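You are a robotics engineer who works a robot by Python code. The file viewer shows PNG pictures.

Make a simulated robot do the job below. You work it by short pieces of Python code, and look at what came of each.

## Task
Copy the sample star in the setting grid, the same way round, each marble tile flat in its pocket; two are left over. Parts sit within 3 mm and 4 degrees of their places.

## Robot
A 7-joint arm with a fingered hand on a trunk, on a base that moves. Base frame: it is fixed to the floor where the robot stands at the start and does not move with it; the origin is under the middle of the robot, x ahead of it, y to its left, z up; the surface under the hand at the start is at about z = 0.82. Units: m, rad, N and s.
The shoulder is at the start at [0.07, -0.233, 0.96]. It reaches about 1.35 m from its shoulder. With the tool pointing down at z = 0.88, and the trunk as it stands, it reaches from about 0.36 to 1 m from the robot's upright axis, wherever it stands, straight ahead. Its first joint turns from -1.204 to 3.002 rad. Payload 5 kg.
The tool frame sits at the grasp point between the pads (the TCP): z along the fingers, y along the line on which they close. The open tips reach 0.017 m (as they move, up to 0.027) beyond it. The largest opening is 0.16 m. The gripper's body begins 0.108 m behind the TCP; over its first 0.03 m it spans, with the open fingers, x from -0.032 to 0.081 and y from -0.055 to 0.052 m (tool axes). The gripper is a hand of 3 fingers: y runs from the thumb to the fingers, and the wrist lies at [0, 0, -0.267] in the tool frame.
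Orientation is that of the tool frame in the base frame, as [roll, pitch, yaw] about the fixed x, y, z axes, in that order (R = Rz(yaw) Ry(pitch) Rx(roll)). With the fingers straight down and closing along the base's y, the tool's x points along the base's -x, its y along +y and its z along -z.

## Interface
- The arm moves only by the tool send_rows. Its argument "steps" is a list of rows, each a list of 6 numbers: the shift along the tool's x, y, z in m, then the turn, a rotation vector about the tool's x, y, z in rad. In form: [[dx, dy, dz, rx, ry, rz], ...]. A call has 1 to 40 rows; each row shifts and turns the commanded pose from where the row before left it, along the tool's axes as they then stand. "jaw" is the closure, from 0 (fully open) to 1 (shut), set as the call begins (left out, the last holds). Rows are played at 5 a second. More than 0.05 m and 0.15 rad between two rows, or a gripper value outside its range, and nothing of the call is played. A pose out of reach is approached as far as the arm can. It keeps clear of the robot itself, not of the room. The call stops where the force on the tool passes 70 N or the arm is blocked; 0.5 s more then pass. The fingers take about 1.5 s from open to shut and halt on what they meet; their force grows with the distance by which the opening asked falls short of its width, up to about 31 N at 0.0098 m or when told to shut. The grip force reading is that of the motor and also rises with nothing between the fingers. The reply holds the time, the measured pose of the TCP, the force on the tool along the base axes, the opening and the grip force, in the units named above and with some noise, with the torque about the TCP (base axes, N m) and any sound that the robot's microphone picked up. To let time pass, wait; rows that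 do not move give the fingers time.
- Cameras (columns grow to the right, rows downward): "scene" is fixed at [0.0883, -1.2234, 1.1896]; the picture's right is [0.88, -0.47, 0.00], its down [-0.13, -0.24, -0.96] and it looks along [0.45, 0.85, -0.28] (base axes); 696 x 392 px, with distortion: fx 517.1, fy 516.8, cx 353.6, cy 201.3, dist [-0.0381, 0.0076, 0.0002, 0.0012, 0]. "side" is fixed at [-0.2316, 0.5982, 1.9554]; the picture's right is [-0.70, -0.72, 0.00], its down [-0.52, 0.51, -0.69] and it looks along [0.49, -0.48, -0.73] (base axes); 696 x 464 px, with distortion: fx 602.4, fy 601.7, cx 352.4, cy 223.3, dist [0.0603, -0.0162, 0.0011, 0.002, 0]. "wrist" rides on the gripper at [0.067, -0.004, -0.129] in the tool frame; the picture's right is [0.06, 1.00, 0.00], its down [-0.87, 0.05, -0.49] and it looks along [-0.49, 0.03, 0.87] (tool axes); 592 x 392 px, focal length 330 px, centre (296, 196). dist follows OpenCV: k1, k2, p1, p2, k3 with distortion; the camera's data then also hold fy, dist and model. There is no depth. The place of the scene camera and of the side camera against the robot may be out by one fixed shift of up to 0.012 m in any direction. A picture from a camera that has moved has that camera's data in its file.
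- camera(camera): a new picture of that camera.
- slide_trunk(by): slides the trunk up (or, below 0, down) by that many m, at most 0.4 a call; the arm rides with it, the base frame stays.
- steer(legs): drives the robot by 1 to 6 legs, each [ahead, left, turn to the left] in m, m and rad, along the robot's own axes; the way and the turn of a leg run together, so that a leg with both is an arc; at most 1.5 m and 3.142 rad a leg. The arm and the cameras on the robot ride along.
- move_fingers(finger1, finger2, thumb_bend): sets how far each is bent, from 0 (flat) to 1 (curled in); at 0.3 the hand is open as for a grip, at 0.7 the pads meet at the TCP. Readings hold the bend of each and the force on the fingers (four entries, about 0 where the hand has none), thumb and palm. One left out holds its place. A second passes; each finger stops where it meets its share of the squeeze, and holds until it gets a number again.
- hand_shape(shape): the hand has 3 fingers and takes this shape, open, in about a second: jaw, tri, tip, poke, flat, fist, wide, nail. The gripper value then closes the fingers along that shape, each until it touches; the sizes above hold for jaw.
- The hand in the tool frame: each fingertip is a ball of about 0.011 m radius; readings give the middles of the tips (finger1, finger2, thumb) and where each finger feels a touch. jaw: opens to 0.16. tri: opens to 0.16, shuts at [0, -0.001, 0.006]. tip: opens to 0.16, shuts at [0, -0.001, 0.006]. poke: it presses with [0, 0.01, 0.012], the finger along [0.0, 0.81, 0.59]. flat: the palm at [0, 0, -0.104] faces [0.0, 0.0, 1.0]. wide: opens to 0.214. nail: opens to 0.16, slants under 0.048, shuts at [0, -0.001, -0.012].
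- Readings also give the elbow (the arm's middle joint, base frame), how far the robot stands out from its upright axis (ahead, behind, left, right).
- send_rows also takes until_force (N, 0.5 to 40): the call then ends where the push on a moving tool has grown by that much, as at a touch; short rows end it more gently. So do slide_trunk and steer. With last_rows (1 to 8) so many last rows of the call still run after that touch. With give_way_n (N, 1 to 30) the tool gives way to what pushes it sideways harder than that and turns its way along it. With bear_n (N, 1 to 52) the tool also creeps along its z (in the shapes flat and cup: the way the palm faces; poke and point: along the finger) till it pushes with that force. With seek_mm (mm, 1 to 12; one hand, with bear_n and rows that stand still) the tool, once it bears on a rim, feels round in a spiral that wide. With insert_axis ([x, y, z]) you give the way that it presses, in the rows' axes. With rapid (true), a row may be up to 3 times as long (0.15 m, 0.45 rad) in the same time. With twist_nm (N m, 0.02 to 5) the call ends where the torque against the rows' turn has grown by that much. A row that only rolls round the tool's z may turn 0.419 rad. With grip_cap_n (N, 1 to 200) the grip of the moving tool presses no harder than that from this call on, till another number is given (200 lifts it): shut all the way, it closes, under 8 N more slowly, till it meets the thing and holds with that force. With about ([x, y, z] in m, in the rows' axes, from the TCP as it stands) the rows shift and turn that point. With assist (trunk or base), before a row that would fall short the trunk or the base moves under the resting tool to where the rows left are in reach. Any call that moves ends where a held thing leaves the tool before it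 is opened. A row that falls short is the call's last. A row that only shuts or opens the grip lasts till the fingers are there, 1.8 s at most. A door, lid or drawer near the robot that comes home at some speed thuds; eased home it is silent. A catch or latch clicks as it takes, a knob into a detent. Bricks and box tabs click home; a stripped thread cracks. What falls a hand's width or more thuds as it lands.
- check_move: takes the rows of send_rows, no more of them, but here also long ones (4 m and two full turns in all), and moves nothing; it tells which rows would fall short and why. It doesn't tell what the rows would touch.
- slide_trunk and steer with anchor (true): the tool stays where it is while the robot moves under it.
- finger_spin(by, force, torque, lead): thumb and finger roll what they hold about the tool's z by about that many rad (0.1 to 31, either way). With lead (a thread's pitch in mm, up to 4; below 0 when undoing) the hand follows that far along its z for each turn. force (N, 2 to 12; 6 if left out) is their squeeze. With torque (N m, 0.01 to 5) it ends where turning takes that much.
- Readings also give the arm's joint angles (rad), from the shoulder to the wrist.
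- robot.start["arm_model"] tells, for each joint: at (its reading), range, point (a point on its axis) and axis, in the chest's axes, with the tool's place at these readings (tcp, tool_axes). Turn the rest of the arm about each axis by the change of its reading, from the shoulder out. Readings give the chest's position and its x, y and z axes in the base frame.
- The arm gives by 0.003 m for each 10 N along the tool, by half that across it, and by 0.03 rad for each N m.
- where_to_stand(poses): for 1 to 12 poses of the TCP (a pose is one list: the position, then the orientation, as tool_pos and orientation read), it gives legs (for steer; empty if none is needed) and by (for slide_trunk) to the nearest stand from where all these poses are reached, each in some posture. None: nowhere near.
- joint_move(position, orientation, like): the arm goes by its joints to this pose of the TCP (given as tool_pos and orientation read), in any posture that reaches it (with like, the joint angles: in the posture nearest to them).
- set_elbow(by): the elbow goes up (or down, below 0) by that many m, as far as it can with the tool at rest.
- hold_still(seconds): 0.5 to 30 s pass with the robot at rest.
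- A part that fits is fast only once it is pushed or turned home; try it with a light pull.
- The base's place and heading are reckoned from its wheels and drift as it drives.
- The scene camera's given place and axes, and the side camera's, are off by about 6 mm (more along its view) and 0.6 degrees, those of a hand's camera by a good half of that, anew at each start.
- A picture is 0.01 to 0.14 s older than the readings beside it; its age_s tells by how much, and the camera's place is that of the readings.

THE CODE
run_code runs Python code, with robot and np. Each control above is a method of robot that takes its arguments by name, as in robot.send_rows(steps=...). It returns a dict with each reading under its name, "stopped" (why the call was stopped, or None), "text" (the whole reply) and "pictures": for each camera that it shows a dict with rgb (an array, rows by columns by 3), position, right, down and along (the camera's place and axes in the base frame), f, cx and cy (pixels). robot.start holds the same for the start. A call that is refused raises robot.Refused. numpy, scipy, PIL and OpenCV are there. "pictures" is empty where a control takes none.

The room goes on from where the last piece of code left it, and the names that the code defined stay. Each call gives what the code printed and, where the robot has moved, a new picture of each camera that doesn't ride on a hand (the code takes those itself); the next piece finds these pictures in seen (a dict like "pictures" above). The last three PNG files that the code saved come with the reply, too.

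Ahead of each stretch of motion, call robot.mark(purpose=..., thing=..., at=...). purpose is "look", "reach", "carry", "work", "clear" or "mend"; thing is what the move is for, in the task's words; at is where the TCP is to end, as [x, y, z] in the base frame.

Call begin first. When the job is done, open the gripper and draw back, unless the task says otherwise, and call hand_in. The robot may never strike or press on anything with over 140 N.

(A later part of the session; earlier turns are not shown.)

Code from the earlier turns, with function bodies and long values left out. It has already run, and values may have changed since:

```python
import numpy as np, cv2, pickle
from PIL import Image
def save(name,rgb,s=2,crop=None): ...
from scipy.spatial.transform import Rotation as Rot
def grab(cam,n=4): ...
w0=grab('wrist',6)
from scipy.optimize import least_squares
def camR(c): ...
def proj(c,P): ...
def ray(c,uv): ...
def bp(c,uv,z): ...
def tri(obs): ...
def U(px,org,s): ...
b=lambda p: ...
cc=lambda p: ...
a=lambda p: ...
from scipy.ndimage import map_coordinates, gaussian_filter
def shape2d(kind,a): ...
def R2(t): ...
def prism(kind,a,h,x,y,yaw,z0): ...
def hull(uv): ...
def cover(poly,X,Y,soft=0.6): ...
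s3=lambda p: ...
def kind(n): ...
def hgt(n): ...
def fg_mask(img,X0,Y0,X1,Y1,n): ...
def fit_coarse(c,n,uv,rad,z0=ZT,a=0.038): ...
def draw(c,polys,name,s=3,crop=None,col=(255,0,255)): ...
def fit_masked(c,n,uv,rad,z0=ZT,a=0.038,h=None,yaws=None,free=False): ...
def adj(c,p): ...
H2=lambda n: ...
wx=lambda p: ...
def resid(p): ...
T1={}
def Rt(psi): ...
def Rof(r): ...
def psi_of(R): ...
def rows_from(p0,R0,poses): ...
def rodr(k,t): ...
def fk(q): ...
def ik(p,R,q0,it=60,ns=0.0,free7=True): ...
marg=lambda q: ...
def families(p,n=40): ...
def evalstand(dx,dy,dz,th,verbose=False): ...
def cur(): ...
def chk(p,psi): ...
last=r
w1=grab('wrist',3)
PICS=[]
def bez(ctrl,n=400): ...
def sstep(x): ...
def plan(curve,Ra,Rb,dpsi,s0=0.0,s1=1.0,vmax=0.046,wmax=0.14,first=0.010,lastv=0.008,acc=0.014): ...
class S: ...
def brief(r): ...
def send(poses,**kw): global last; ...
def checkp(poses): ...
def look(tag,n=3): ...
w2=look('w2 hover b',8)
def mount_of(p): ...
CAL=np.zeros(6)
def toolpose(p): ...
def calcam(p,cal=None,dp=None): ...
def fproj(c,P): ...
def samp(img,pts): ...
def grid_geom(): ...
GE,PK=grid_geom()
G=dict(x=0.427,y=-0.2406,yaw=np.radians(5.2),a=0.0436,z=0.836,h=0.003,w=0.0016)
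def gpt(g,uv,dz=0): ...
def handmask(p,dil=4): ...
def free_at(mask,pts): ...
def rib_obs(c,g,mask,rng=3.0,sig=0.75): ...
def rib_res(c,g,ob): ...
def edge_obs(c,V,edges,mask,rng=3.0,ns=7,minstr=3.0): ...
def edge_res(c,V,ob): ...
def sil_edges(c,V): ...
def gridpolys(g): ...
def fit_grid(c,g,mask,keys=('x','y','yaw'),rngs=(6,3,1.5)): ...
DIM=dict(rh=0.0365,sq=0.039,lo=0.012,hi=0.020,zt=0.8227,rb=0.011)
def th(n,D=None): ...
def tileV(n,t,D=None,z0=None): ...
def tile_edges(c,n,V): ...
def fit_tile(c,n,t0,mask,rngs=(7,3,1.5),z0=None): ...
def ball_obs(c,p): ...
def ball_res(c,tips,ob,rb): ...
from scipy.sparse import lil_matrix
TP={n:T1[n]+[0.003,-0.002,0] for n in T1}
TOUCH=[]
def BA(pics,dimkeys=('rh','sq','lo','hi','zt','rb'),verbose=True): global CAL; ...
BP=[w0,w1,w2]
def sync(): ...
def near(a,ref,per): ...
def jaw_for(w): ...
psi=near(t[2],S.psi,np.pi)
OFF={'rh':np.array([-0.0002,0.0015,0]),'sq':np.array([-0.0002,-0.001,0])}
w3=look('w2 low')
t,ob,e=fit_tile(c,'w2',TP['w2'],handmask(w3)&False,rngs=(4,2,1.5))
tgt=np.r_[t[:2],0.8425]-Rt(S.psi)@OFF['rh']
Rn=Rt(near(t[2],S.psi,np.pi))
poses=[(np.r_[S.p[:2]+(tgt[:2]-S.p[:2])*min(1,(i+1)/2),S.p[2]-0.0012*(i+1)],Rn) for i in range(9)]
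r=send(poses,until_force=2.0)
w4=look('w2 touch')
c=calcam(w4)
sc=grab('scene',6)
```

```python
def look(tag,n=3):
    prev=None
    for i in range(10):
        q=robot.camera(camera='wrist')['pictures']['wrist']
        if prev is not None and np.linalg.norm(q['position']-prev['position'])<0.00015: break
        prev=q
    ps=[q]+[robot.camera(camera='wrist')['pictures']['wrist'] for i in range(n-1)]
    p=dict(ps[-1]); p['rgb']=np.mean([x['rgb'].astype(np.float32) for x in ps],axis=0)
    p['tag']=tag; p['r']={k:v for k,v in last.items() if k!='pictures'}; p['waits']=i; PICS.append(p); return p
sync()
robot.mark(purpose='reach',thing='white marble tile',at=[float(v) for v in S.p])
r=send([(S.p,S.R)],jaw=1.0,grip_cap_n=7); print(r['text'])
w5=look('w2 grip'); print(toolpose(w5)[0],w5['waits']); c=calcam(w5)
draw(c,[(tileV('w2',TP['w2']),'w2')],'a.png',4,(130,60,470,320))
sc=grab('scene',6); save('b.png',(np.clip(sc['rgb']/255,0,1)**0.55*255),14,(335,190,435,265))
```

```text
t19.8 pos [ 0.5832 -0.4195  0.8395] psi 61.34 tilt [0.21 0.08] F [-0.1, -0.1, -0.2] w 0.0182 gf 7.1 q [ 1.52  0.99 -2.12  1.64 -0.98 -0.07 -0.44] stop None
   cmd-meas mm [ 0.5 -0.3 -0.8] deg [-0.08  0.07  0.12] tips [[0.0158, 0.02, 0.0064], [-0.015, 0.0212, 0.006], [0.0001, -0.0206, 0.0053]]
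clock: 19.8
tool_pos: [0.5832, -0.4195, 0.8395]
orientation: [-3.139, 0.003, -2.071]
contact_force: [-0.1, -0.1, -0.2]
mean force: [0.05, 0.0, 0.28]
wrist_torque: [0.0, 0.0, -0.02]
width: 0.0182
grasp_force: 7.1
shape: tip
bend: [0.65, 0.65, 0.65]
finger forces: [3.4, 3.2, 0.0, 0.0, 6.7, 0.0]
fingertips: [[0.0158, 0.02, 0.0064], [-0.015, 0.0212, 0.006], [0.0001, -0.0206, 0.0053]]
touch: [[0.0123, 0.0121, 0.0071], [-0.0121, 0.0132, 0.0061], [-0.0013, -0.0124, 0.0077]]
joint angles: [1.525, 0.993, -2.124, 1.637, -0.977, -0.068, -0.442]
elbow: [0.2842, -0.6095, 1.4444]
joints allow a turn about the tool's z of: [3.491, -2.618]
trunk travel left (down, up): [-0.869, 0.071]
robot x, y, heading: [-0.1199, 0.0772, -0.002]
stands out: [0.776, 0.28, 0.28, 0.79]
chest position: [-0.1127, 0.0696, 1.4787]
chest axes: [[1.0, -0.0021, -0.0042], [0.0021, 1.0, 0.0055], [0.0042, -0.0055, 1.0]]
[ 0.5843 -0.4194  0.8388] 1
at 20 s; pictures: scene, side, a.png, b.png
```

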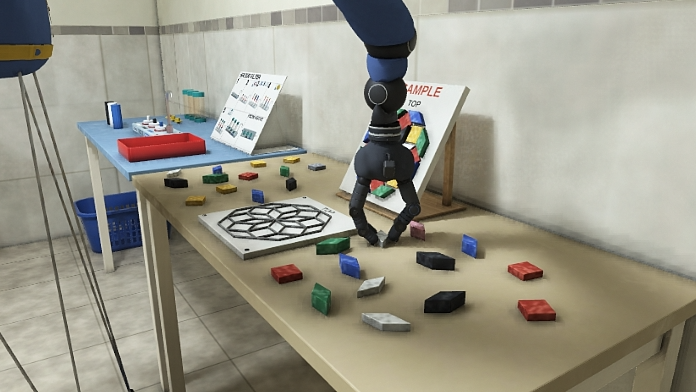

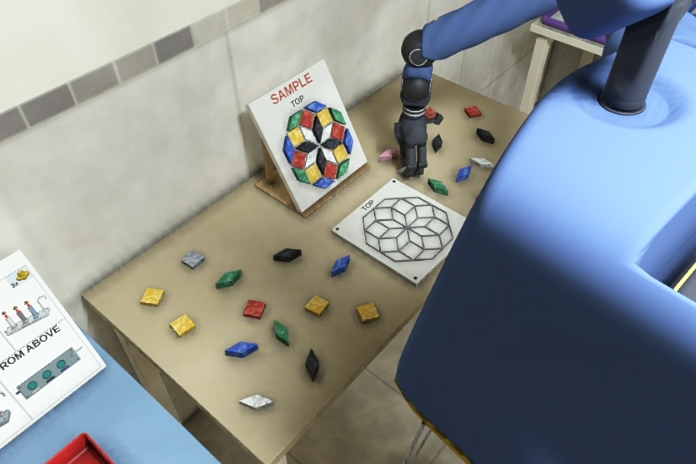

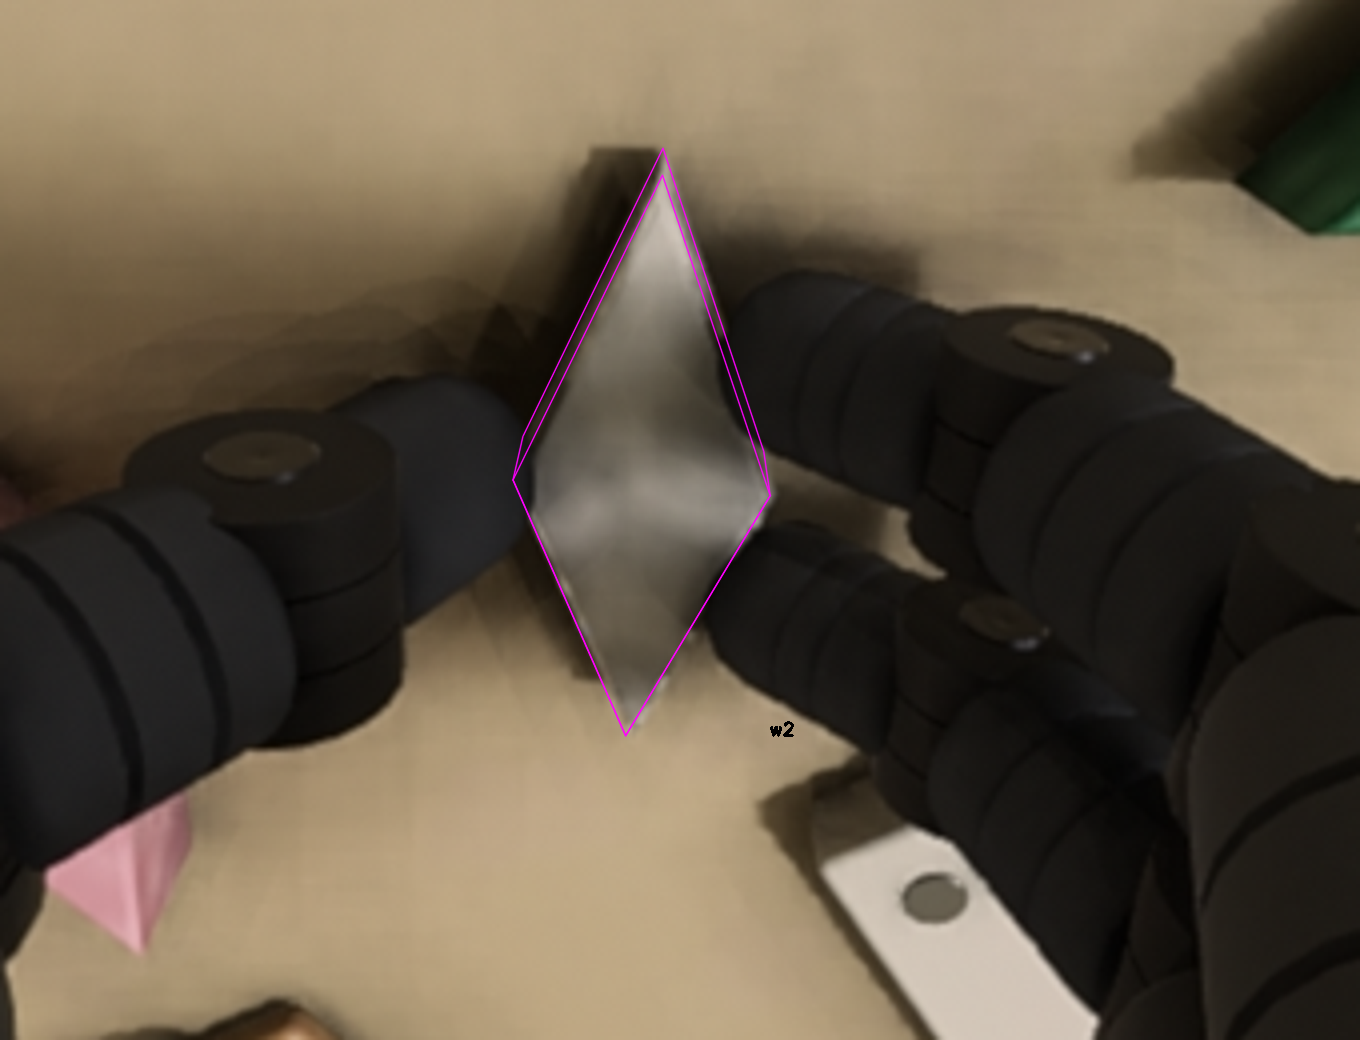

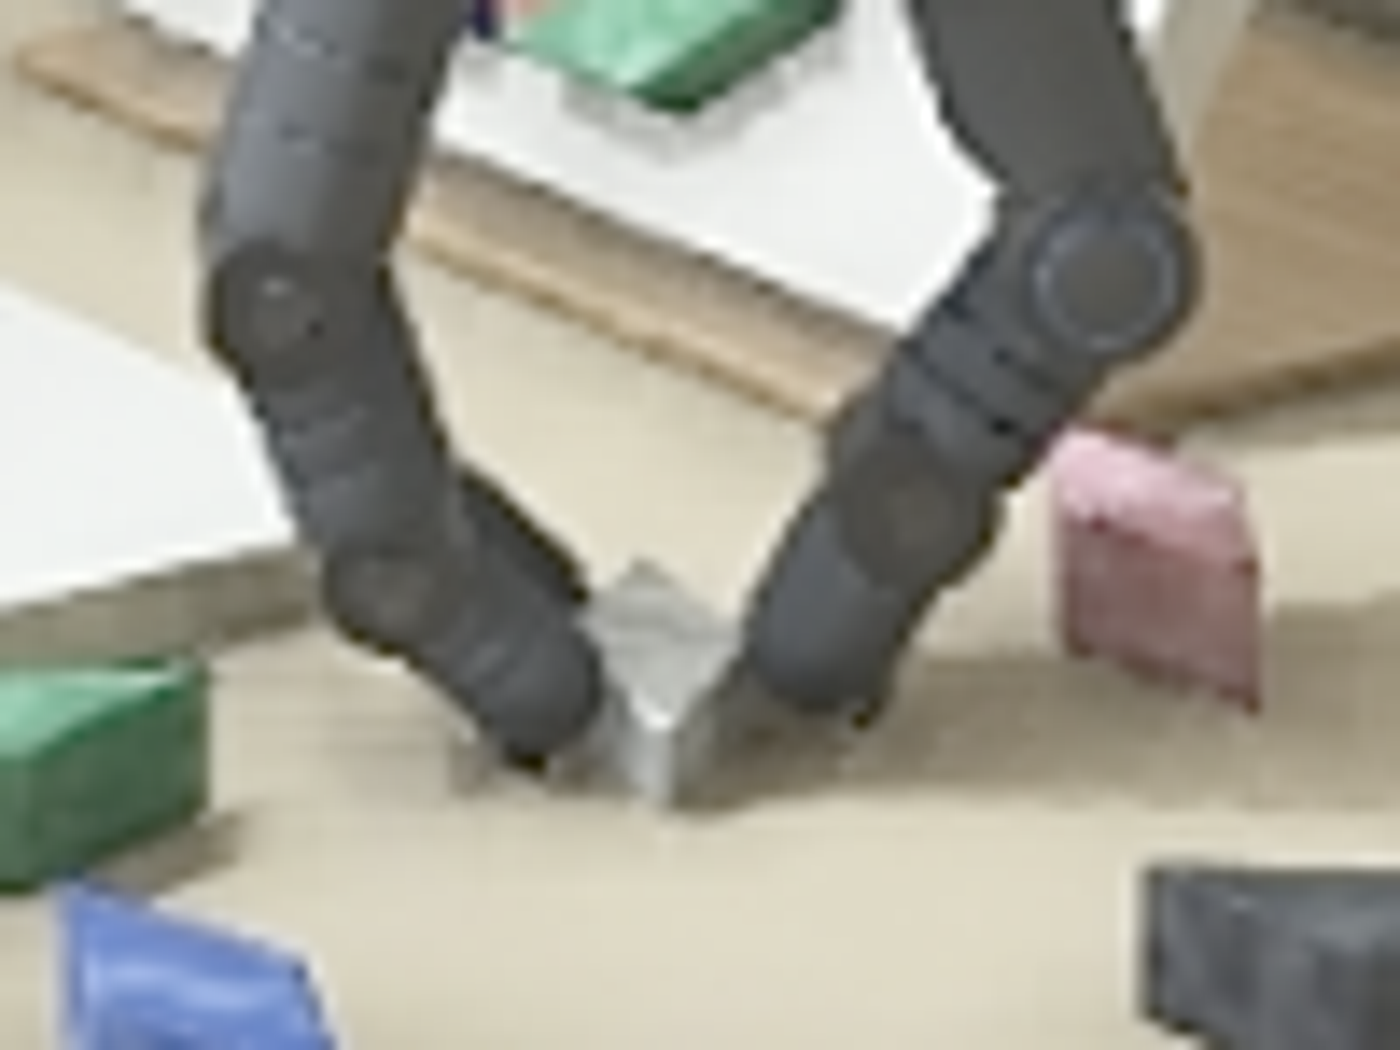

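```python
def pocket(key,g=None):
    g=g or G; u,an,kd,col=PK[key]; return gpt(g,u)[0],an+g['yaw']
def arc(p0,p1,up0,up1,n=400,k0=0.0,k1=0.0):
    """rise straight, cross, sink straight, with rounded corners; up0/up1: heights of the two shoulders"""
    p0=np.array(p0,float);p1=np.array(p1,float)
    a=np.r_[p0[:2],up0];b=np.r_[p1[:2],up1]; d=b-a; L=np.linalg.norm(d[:2])
    m0=a+d*min(0.45,0.07/L); m1=b-d*min(0.45,0.07/L)
    s0=p0+(a-p0)*k0; s1=p1+(b-p1)*k1
    parts=([np.linspace(p0,s0,30)[:-1]] if k0>0 else [])+[bez([s0,a,m0],100)[:-1],np.linspace(m0,m1,150)[:-1],bez([m1,b,s1],100)]+([np.linspace(s1,p1,30)[1:]] if k1>0 else [])
    return np.vstack(parts)
sync()
c=calcam(w5); m5=handmask(w5,2); t,ob,e=fit_tile(c,'w2',TP['w2'],m5&False,rngs=(3,1.5)); print(t,len(ob),e)
held=dict(n='w2',pos=c['tR'].T@(np.r_[t[:2],DIM['zt']]-c['tp']),R=c['tR'].T@Rot.from_euler('z',t[2]).as_matrix()); print(held)
key=('in',0); pc,pa=pocket(key)
psi=near(S.psi+pa-t[2],S.psi,np.pi)
tgt=pc+[0,0,0.014]-Rt(psi)@held['pos']
poses=plan(arc(S.p,tgt,0.885,0.89,k0=0.35,k1=0.1),S.R,Rt(psi),psi-S.psi,0.12,0.9,first=0.003,lastv=0.005,acc=0.008)
print(len(poses),checkp(poses),tgt,np.degrees(psi))
robot.mark(purpose='carry',thing='white marble tile',at=[float(v) for v in tgt-[0,0,0.012]])
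r=send(poses); S.psi=psi; print(r['text'])
w6=look('w2 over pocket',5); print(toolpose(w6)[0],w6['waits']); c=calcam(w6)
def heldV(c,h):
    V=prism(kind(h['n']),DIM[kind(h['n'])],th(h['n']),0,0,0,0); return c['tp']+(h['pos']+V@h['R'].T)@c['tR'].T
draw(c,[(heldV(c,held),'w2')]+gridpolys(G),'a.png',3.5,(90,0,510,392))
sc=grab('scene',6); save('b.png',(np.clip(sc['rgb']/255,0,1)**0.55*255),12,(225,170,345,250))
```

```text
[ 0.5836 -0.4182  1.0739] 24 0.5644070612614444
{'n': 'w2', 'pos': array([-0.0007,  0.0012,  0.0194]), 'R': array([[-1.    ,  0.0012, -0.0014],
       [ 0.0012,  1.    , -0.0026],
       [ 0.0014, -0.0026, -1.    ]])}
11 (True, 'every row is in reach\n') [ 0.4675 -0.2256  0.8653] 28.110098215467747
t23.2 pos [ 0.4649 -0.2251  0.865 ] psi 28.45 tilt [-0.35  0.04] F [-0.8, 0.2, -0.6] w 0.0184 gf 7.0 q [ 1.47  0.9  -2.04  2.03 -1.1  -0.29  0.58] stop None
   cmd-meas mm [ 2.6 -0.5  0.3] deg [-0.05 -0.35 -0.34] tips [[0.0158, 0.02, 0.0064], [-0.015, 0.0212, 0.006], [0.0001, -0.0206, 0.0053]]
clock: 23.2
tool_pos: [0.4649, -0.2251, 0.865]
orientation: [3.138, -0.005, -2.645]
contact_force: [-0.8, 0.2, -0.6]
wrist_torque: [-0.01, 0.02, 0.02]
width: 0.0184
grasp_force: 7.0
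shape: tip
bend: [0.65, 0.65, 0.65]
finger forces: [3.6, 3.7, 0.0, 0.0, 7.1, 0.0]
fingertips: [[0.0158, 0.02, 0.0064], [-0.015, 0.0212, 0.006], [0.0001, -0.0206, 0.0053]]
touch: [[0.012, 0.0123, 0.0069], [-0.0126, 0.0121, 0.0067], [-0.0013, -0.012, 0.0067]]
joint angles: [1.468, 0.899, -2.037, 2.028, -1.1, -0.291, 0.576]
elbow: [0.3202, -0.5737, 1.4223]
joints allow a turn about the tool's z of: [2.443, -3.665]
trunk travel left (down, up): [-0.869, 0.071]
robot x, y, heading: [-0.1199, 0.0773, -0.002]
stands out: [0.685, 0.28, 0.28, 0.752]
chest position: [-0.1133, 0.0715, 1.4781]
chest axes: [[1.0, -0.0021, -0.004], [0.0021, 1.0, 0.0047], [0.004, -0.0047, 1.0]]
[ 0.4654 -0.2249  0.8654] 1
at 23 s; pictures: scene, side, a.png, b.png
```

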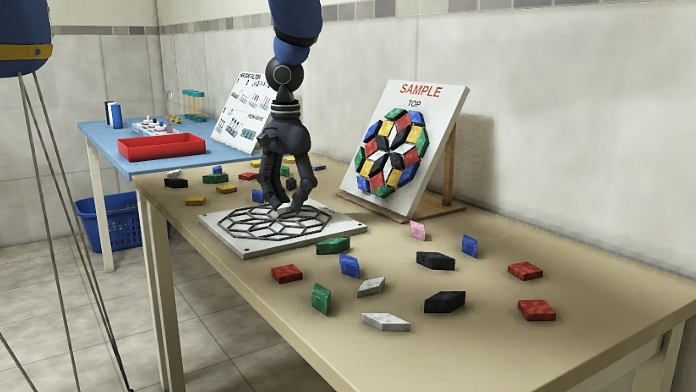

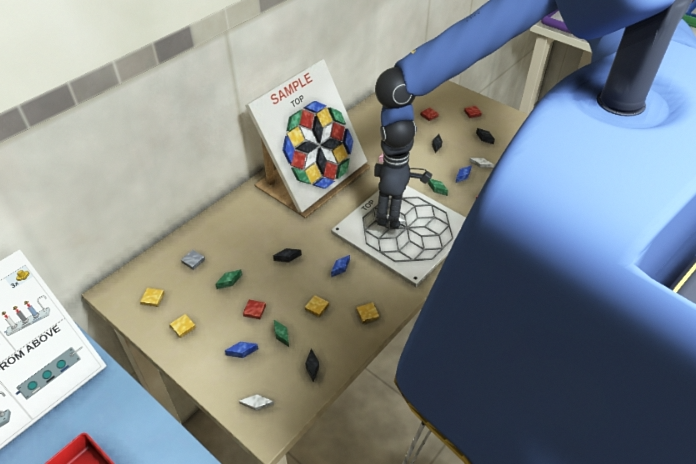

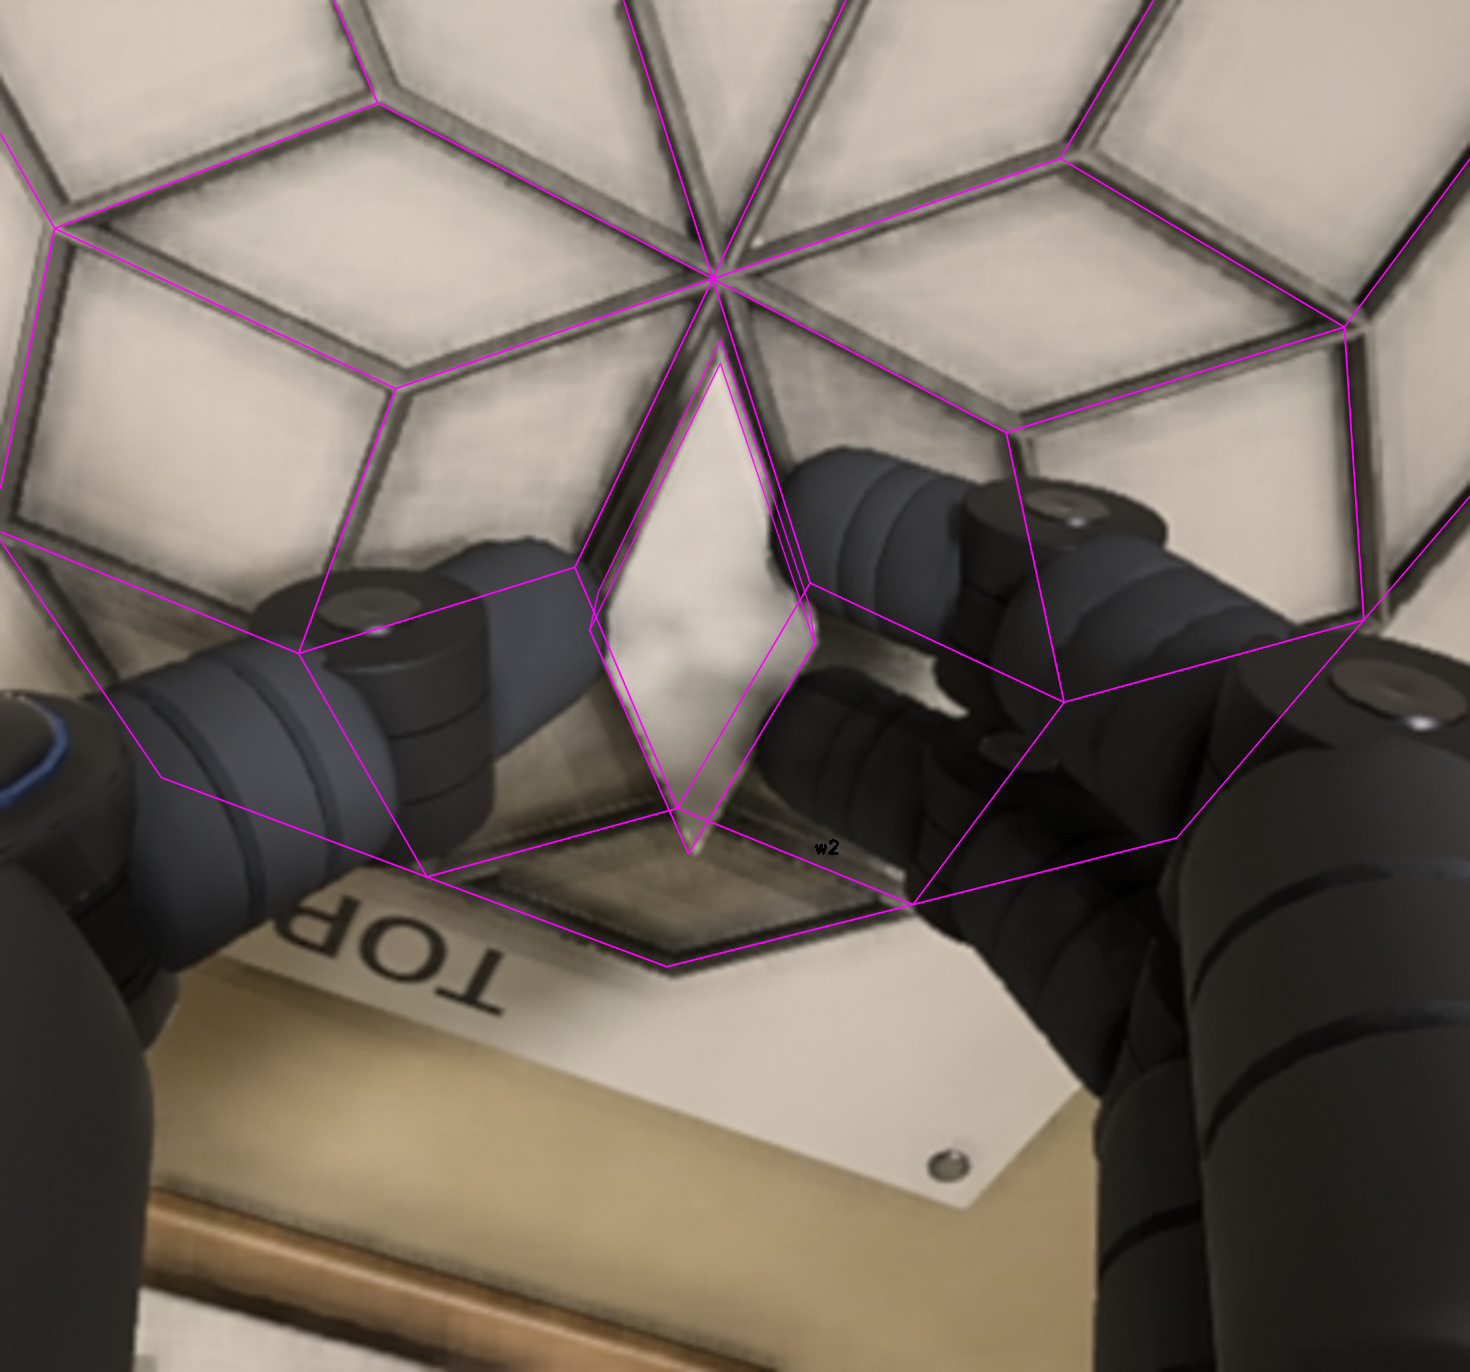

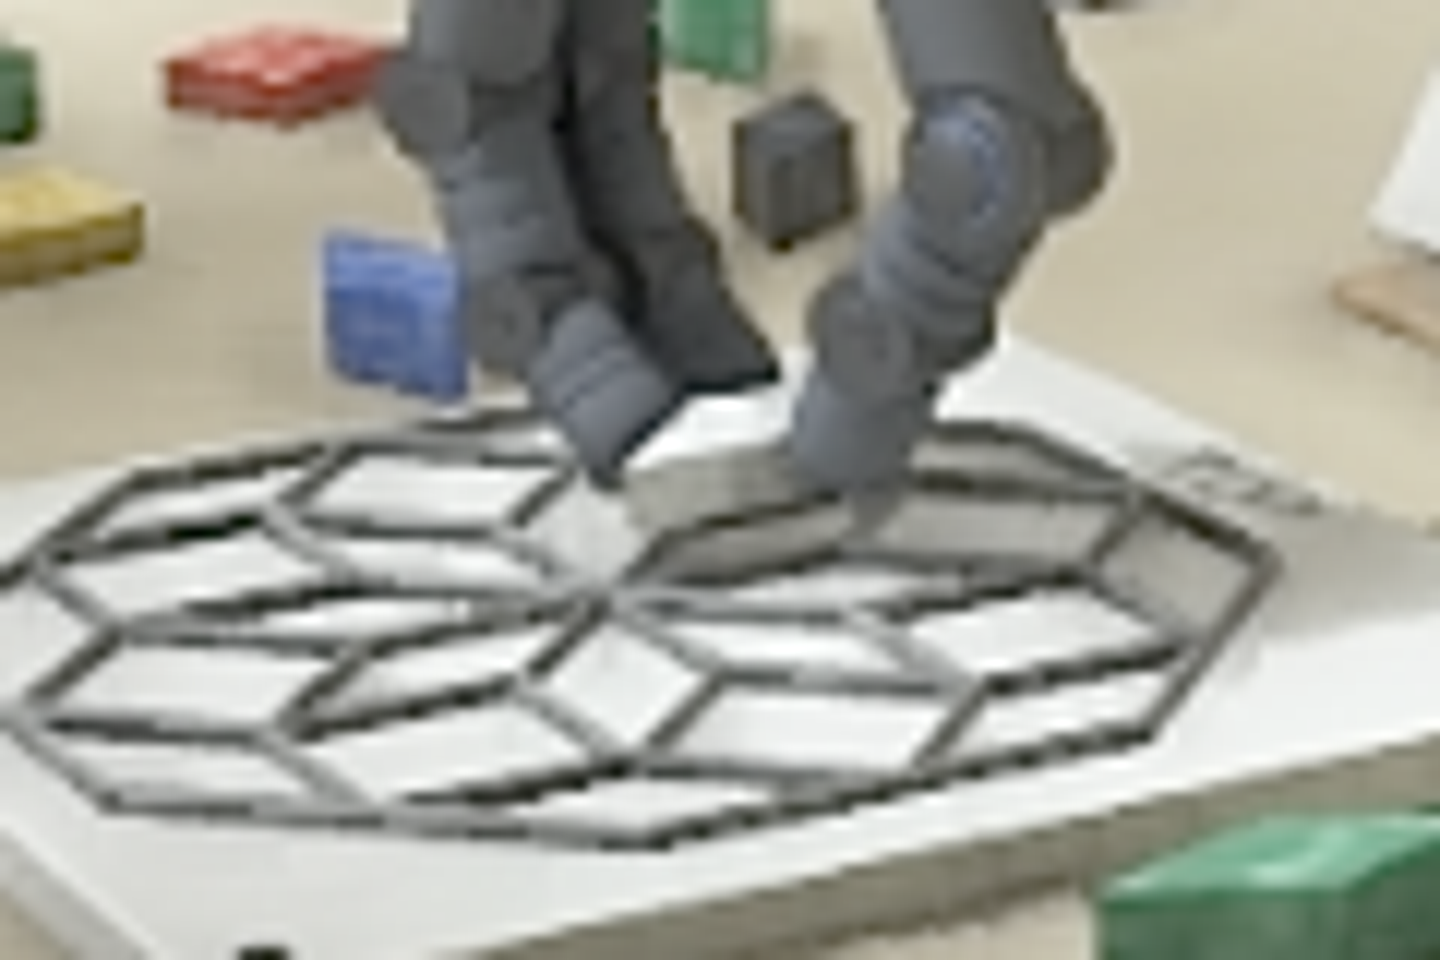

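```python
def polymask(c,V,dil=3,shape=(392,592)):
    m=np.zeros(shape,np.uint8); 
    if ((V-c['position'])@c['along']).min()<0.02: return m>0
    q=fproj(c,V); cv2.fillConvexPoly(m,np.round(q[hull(q)]).astype(np.int32),1)
    return cv2.dilate(m,cv2.getStructuringElement(cv2.MORPH_ELLIPSE,(2*dil+1,2*dil+1)))>0
def capsmask(c,p,grow=0.001):
    """fingers as chains of balls, from the tip readings"""
    m=np.zeros((392,592),np.uint8)
    for k,tip in enumerate(np.array(p['r']['fingertips'])):
        sg=-1 if k==2 else 1
        ch=[(tip,0.0112),(tip+[0,sg*0.015,-0.018],0.0135),(tip+[0,sg*0.034,-0.055],0.017),(np.array([tip[0],sg*0.03,-0.105]),0.019)] if k==2 else [(tip,0.0105),(tip+[0,0.019,-0.018],0.013),(tip+[0,0.036,-0.06],0.016),(np.array([tip[0],0.035,-0.105]),0.018)]
        for (A,ra),(B,rb) in zip(ch,ch[1:]):
            for s in np.linspace(0,1,12):
                P=c['tp']+c['tR']@(A+s*(B-A)); d=(P-c['position'])@c['along']
                if d>0.03: cv2.circle(m,tuple(int(v) for v in fproj(c,P)[0].round()),int((ra+s*(rb-ra)+grow)*c['f']/d),1,-1)
    return m>0
c=calcam(w6); mk=capsmask(c,w6)|handmask(w6,2); 
save('b.png',w6['rgb']*(1-0.5*capsmask(c,w6)[...,None])+capsmask(c,w6)[...,None]*np.array([80,0,0]),2)
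mk|=polymask(c,heldV(c,held))
g,ob,e=fit_grid(c,G,mk,('x','y','yaw','z')); print({k:round(float(v),5) for k,v in g.items()},len(ob),e)
for w_,h_ in [(0.0016,0.003),(0.002,0.003),(0.0024,0.003),(0.002,0.004),(0.0024,0.004),(0.0024,0.002)]:
    g2,ob,e=fit_grid(c,{**g,'w':w_,'h':h_,'z':g['z']+g['h']-h_},mk,('x','y','yaw','z'),rngs=(2,1.5)); print(w_,h_,[round(float(g2[k]),5) for k in('x','y','yaw','z')],len(ob),round(e,3))
save('a.png',w6['rgb'],9,(250,0,420,130))
```

```text
{'x': 0.43147, 'y': -0.24284, 'yaw': 0.11072, 'a': 0.04489, 'z': 0.83335, 'h': 0.003, 'w': 0.0016} 23 0.5083669397815574
0.0016 0.003 [0.43149, -0.24284, 0.11104, 0.83347] 21 0.469
0.002 0.003 [0.43172, -0.24282, 0.11061, 0.8338] 20 0.499
0.0024 0.003 [0.43146, -0.24281, 0.10349, 0.83339] 20 0.526
0.002 0.004 [0.43158, -0.24282, 0.10791, 0.83329] 20 0.436
0.0024 0.004 [0.42982, -0.243, 0.09727, 0.83267] 31 0.217
0.0024 0.002 [0.43167, -0.2428, 0.10923, 0.83437] 18 0.458
at 23 s; pictures: b.png, a.png
```

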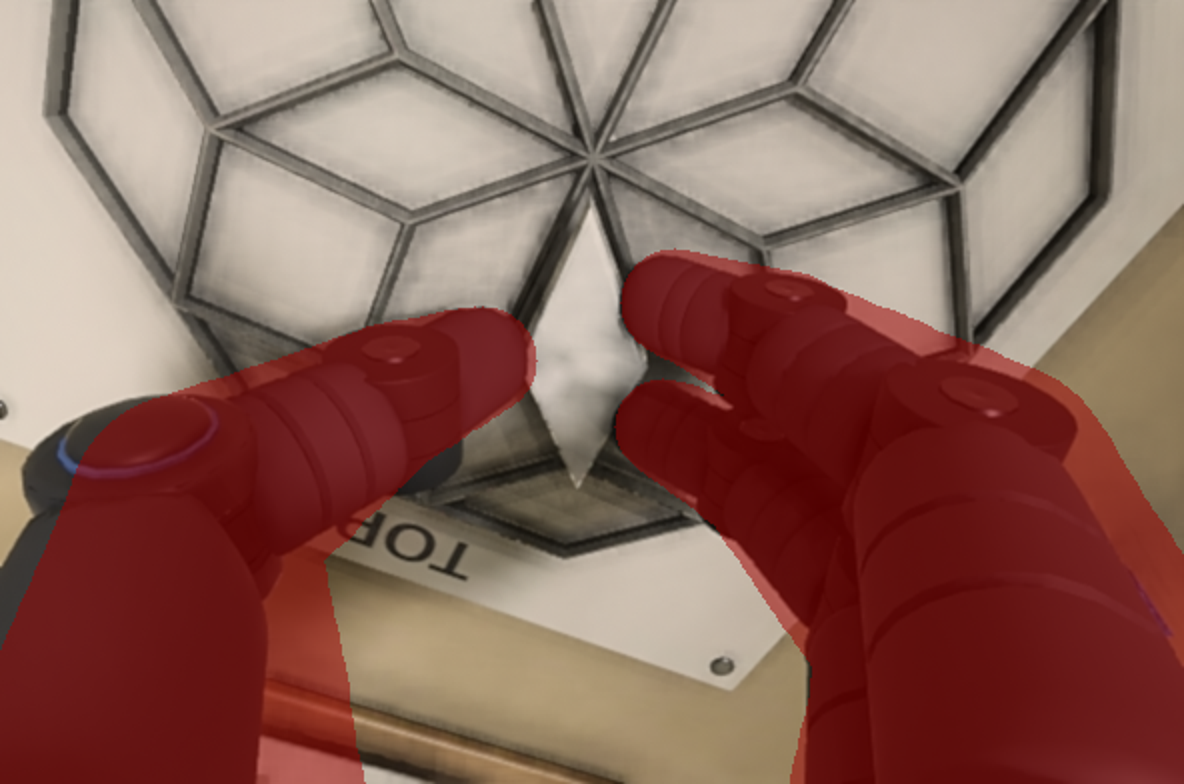

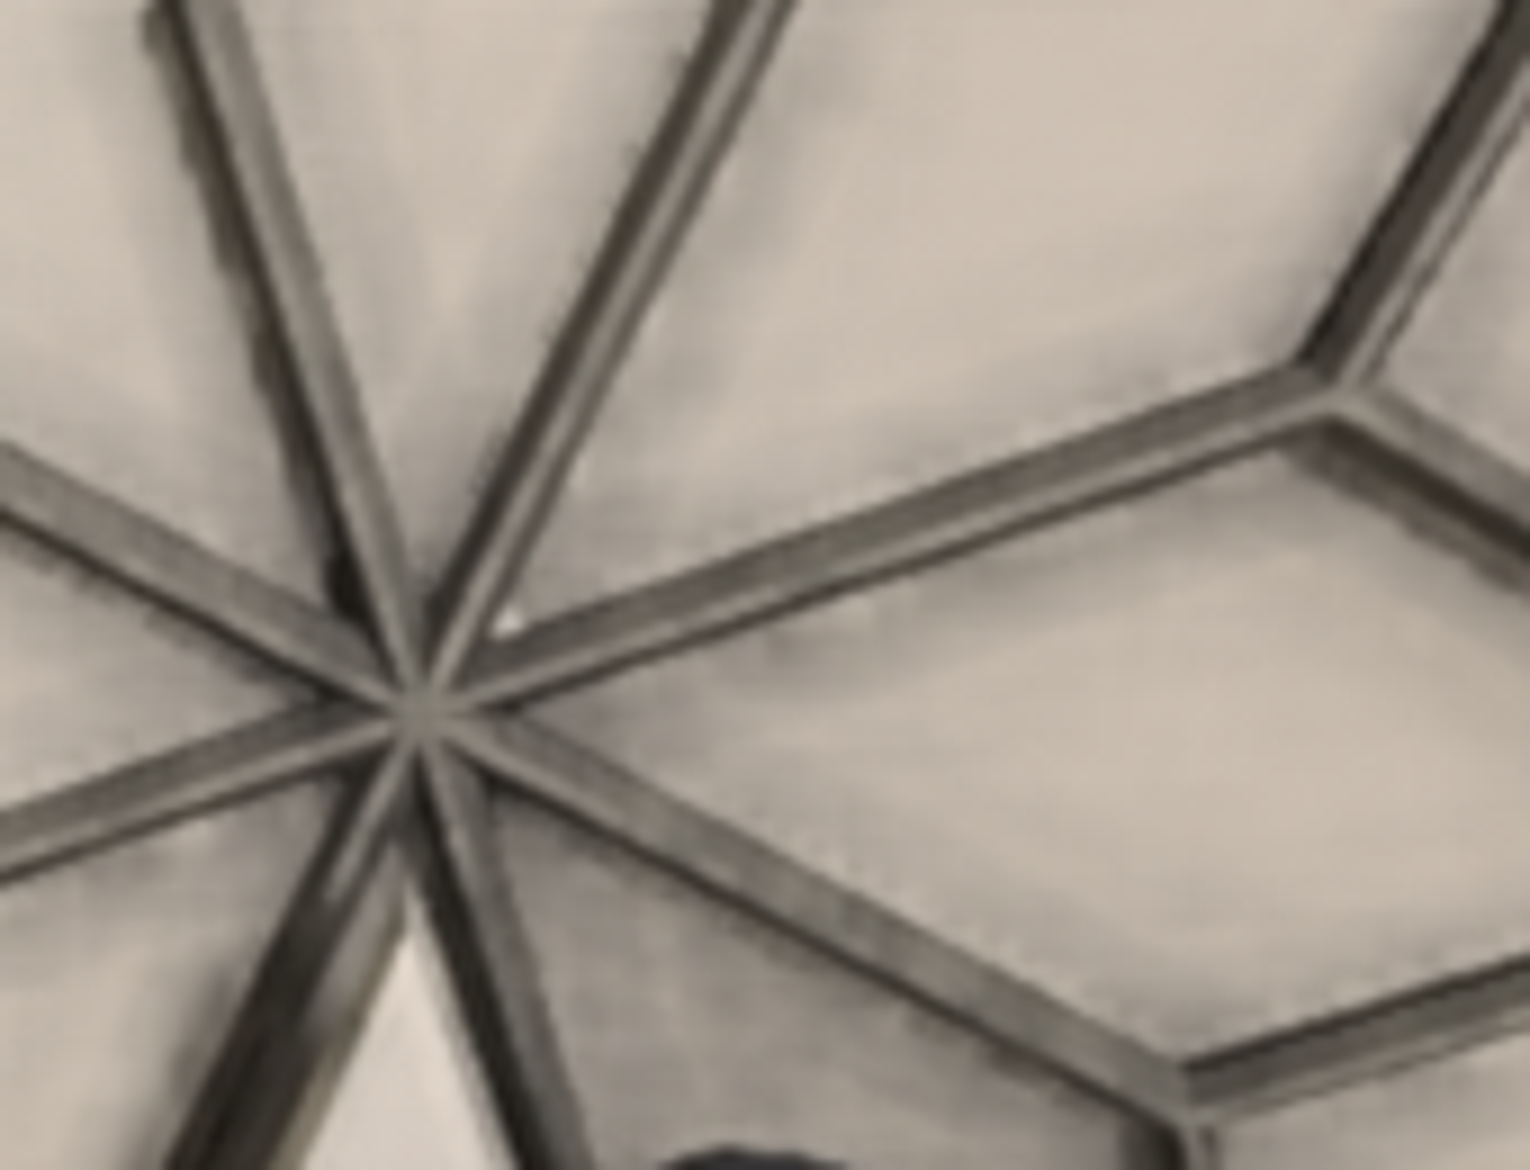

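```python
G.update(w=0.003,wt=0.001,h=0.0035,hv=0.0015)
def section(g): return np.array([[-g['w']/2,0],[-g['w']/2,g['hv']],[-g['wt']/2,g['h']],[g['wt']/2,g['h']],[g['w']/2,g['hv']],[g['w']/2,0]])
def rib_pts(g,m,nn):
    sec=section(g); uv=m[:,None,:]+nn[:,None,:]*sec[None,:,0:1]/g['a']
    P=gpt(g,uv.reshape(-1,2)).reshape(len(m),6,3); P[...,2]+=sec[None,:,1]; return P
def rib_obs(c,g,mask,rng=2.0):
    img=c['rgb'].mean(2,keepdims=True); out=[]
    for i,(A,B) in enumerate(GE):
        nn=np.array([-(B-A)[1],(B-A)[0]])
        for t0,t1 in[(0.2,0.4),(0.4,0.6),(0.6,0.8)]:
            ts=np.linspace(t0,t1,6); uv=A+ts[:,None]*(B-A); P=gpt(g,uv,g['h']/2)
            if ((P-c['position'])@c['along']).min()<0.03: continue
            q=fproj(c,P); d=q[-1]-q[0]
            if np.linalg.norm(d)<2: continue
            d/=np.linalg.norm(d); n=np.array([-d[1],d[0]]); m=uv.mean(0); qm=fproj(c,gpt(g,m,g['h']/2))[0]
            o=(fproj(c,rib_pts(g,m[None],nn[None])[0])-qm)@n
            for sg,x0 in[(-1,o.min()),(1,o.max())]:
                s=np.arange(-rng-1.5,rng+1.51,0.25); pts=q[:,None,:]+(x0+sg*s)[None,:,None]*n
                ok=free_at(mask,pts).all(1)
                if ok.sum()<4: continue
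                pr=samp(img,pts[ok])[...,0].mean(0); gr=gaussian_filter(pr[4:]-pr[:-4],0.8); ss=s[2:-2]
                k=int(np.argmax(gr))
                if k in(0,len(gr)-1) or gr[k]<0.10*pr[-1] or gr[k]<6: continue
                den=gr[k-1]-2*gr[k]+gr[k+1]; x=ss[k]+(0.125*(gr[k-1]-gr[k+1])/den if den<0 else 0)
                out.append((m,qm+(x0+sg*x)*n,sg*n,nn))
    return out
def rib_res(c,g,ob):
    if not len(ob): return np.zeros(0)
    O=np.asarray(ob); m,q,n,nn=O[:,0],O[:,1],O[:,2],O[:,3]
    Q=fproj(c,rib_pts(g,m,nn).reshape(-1,3)).reshape(len(m),6,2)
    return ((Q-q[:,None,:])*n[:,None,:]).sum(2).max(1)
def gridpolys(g): return [(gpt(g,e,g['h']),None) for e in GE]
c=calcam(w6); w6['mask']=mk
g,ob,e=fit_grid(c,G,mk,('x','y','yaw','z'),rngs=(6,3,2)); print({k:round(float(v),5) for k,v in g.items()},len(ob),e)
g,ob,e=fit_grid(c,g,mk,('x','y','yaw','z','w','h','hv'),rngs=(2,2)); print({k:round(float(v),5) for k,v in g.items()},len(ob),e)
c2=calcam(w2,dp=w2['dp']); g2,ob2,e=fit_grid(c2,g,handmask(w2),('x','y','yaw','h'),rngs=(3,2,2)); print({k:round(float(v),5) for k,v in g2.items()},len(ob2),e)
def show_obs(c,pts,name,s=3,crop=None,polys=[]):
    draw(c,polys,name,s,crop); im=np.array(Image.open(name)); crop=crop or (0,0,592,392)
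    for q,bad in pts:
        cv2.circle(im,tuple(int(v) for v in ((np.array(q)-crop[:2]+0.5)*s-0.5).round()),2,(255,0,0) if bad else (0,255,0),-1)
    Image.fromarray(im).save(name)
show_obs(c,[(o[1],abs(r_)>0.7) for o,r_ in zip(ob,rib_res(c,g,ob))],'a.png',2.7,None,gridpolys(g))
show_obs(c2,[(o[1],abs(r_)>0.7) for o,r_ in zip(ob2,rib_res(c2,g2,ob2))],'b.png',7,(300,250,465,392),gridpolys(g2))
```

```text
{'x': 0.42965, 'y': -0.24301, 'yaw': 0.0984, 'a': 0.04489, 'z': 0.83352, 'h': 0.0035, 'w': 0.003, 'wt': 0.001, 'hv': 0.0015} 128 0.5314771539648326
{'x': 0.42969, 'y': -0.24303, 'yaw': 0.09839, 'a': 0.04489, 'z': 0.83358, 'h': 0.00416, 'w': 0.00317, 'wt': 0.001, 'hv': 0.00286} 130 0.27336172122560576
{'x': 0.43094, 'y': -0.24578, 'yaw': 0.09634, 'a': 0.04489, 'z': 0.83358, 'h': 0.00376, 'w': 0.00317, 'wt': 0.001, 'hv': 0.00286} 72 0.40459639373517226
at 23 s; pictures: a.png, b.png
```

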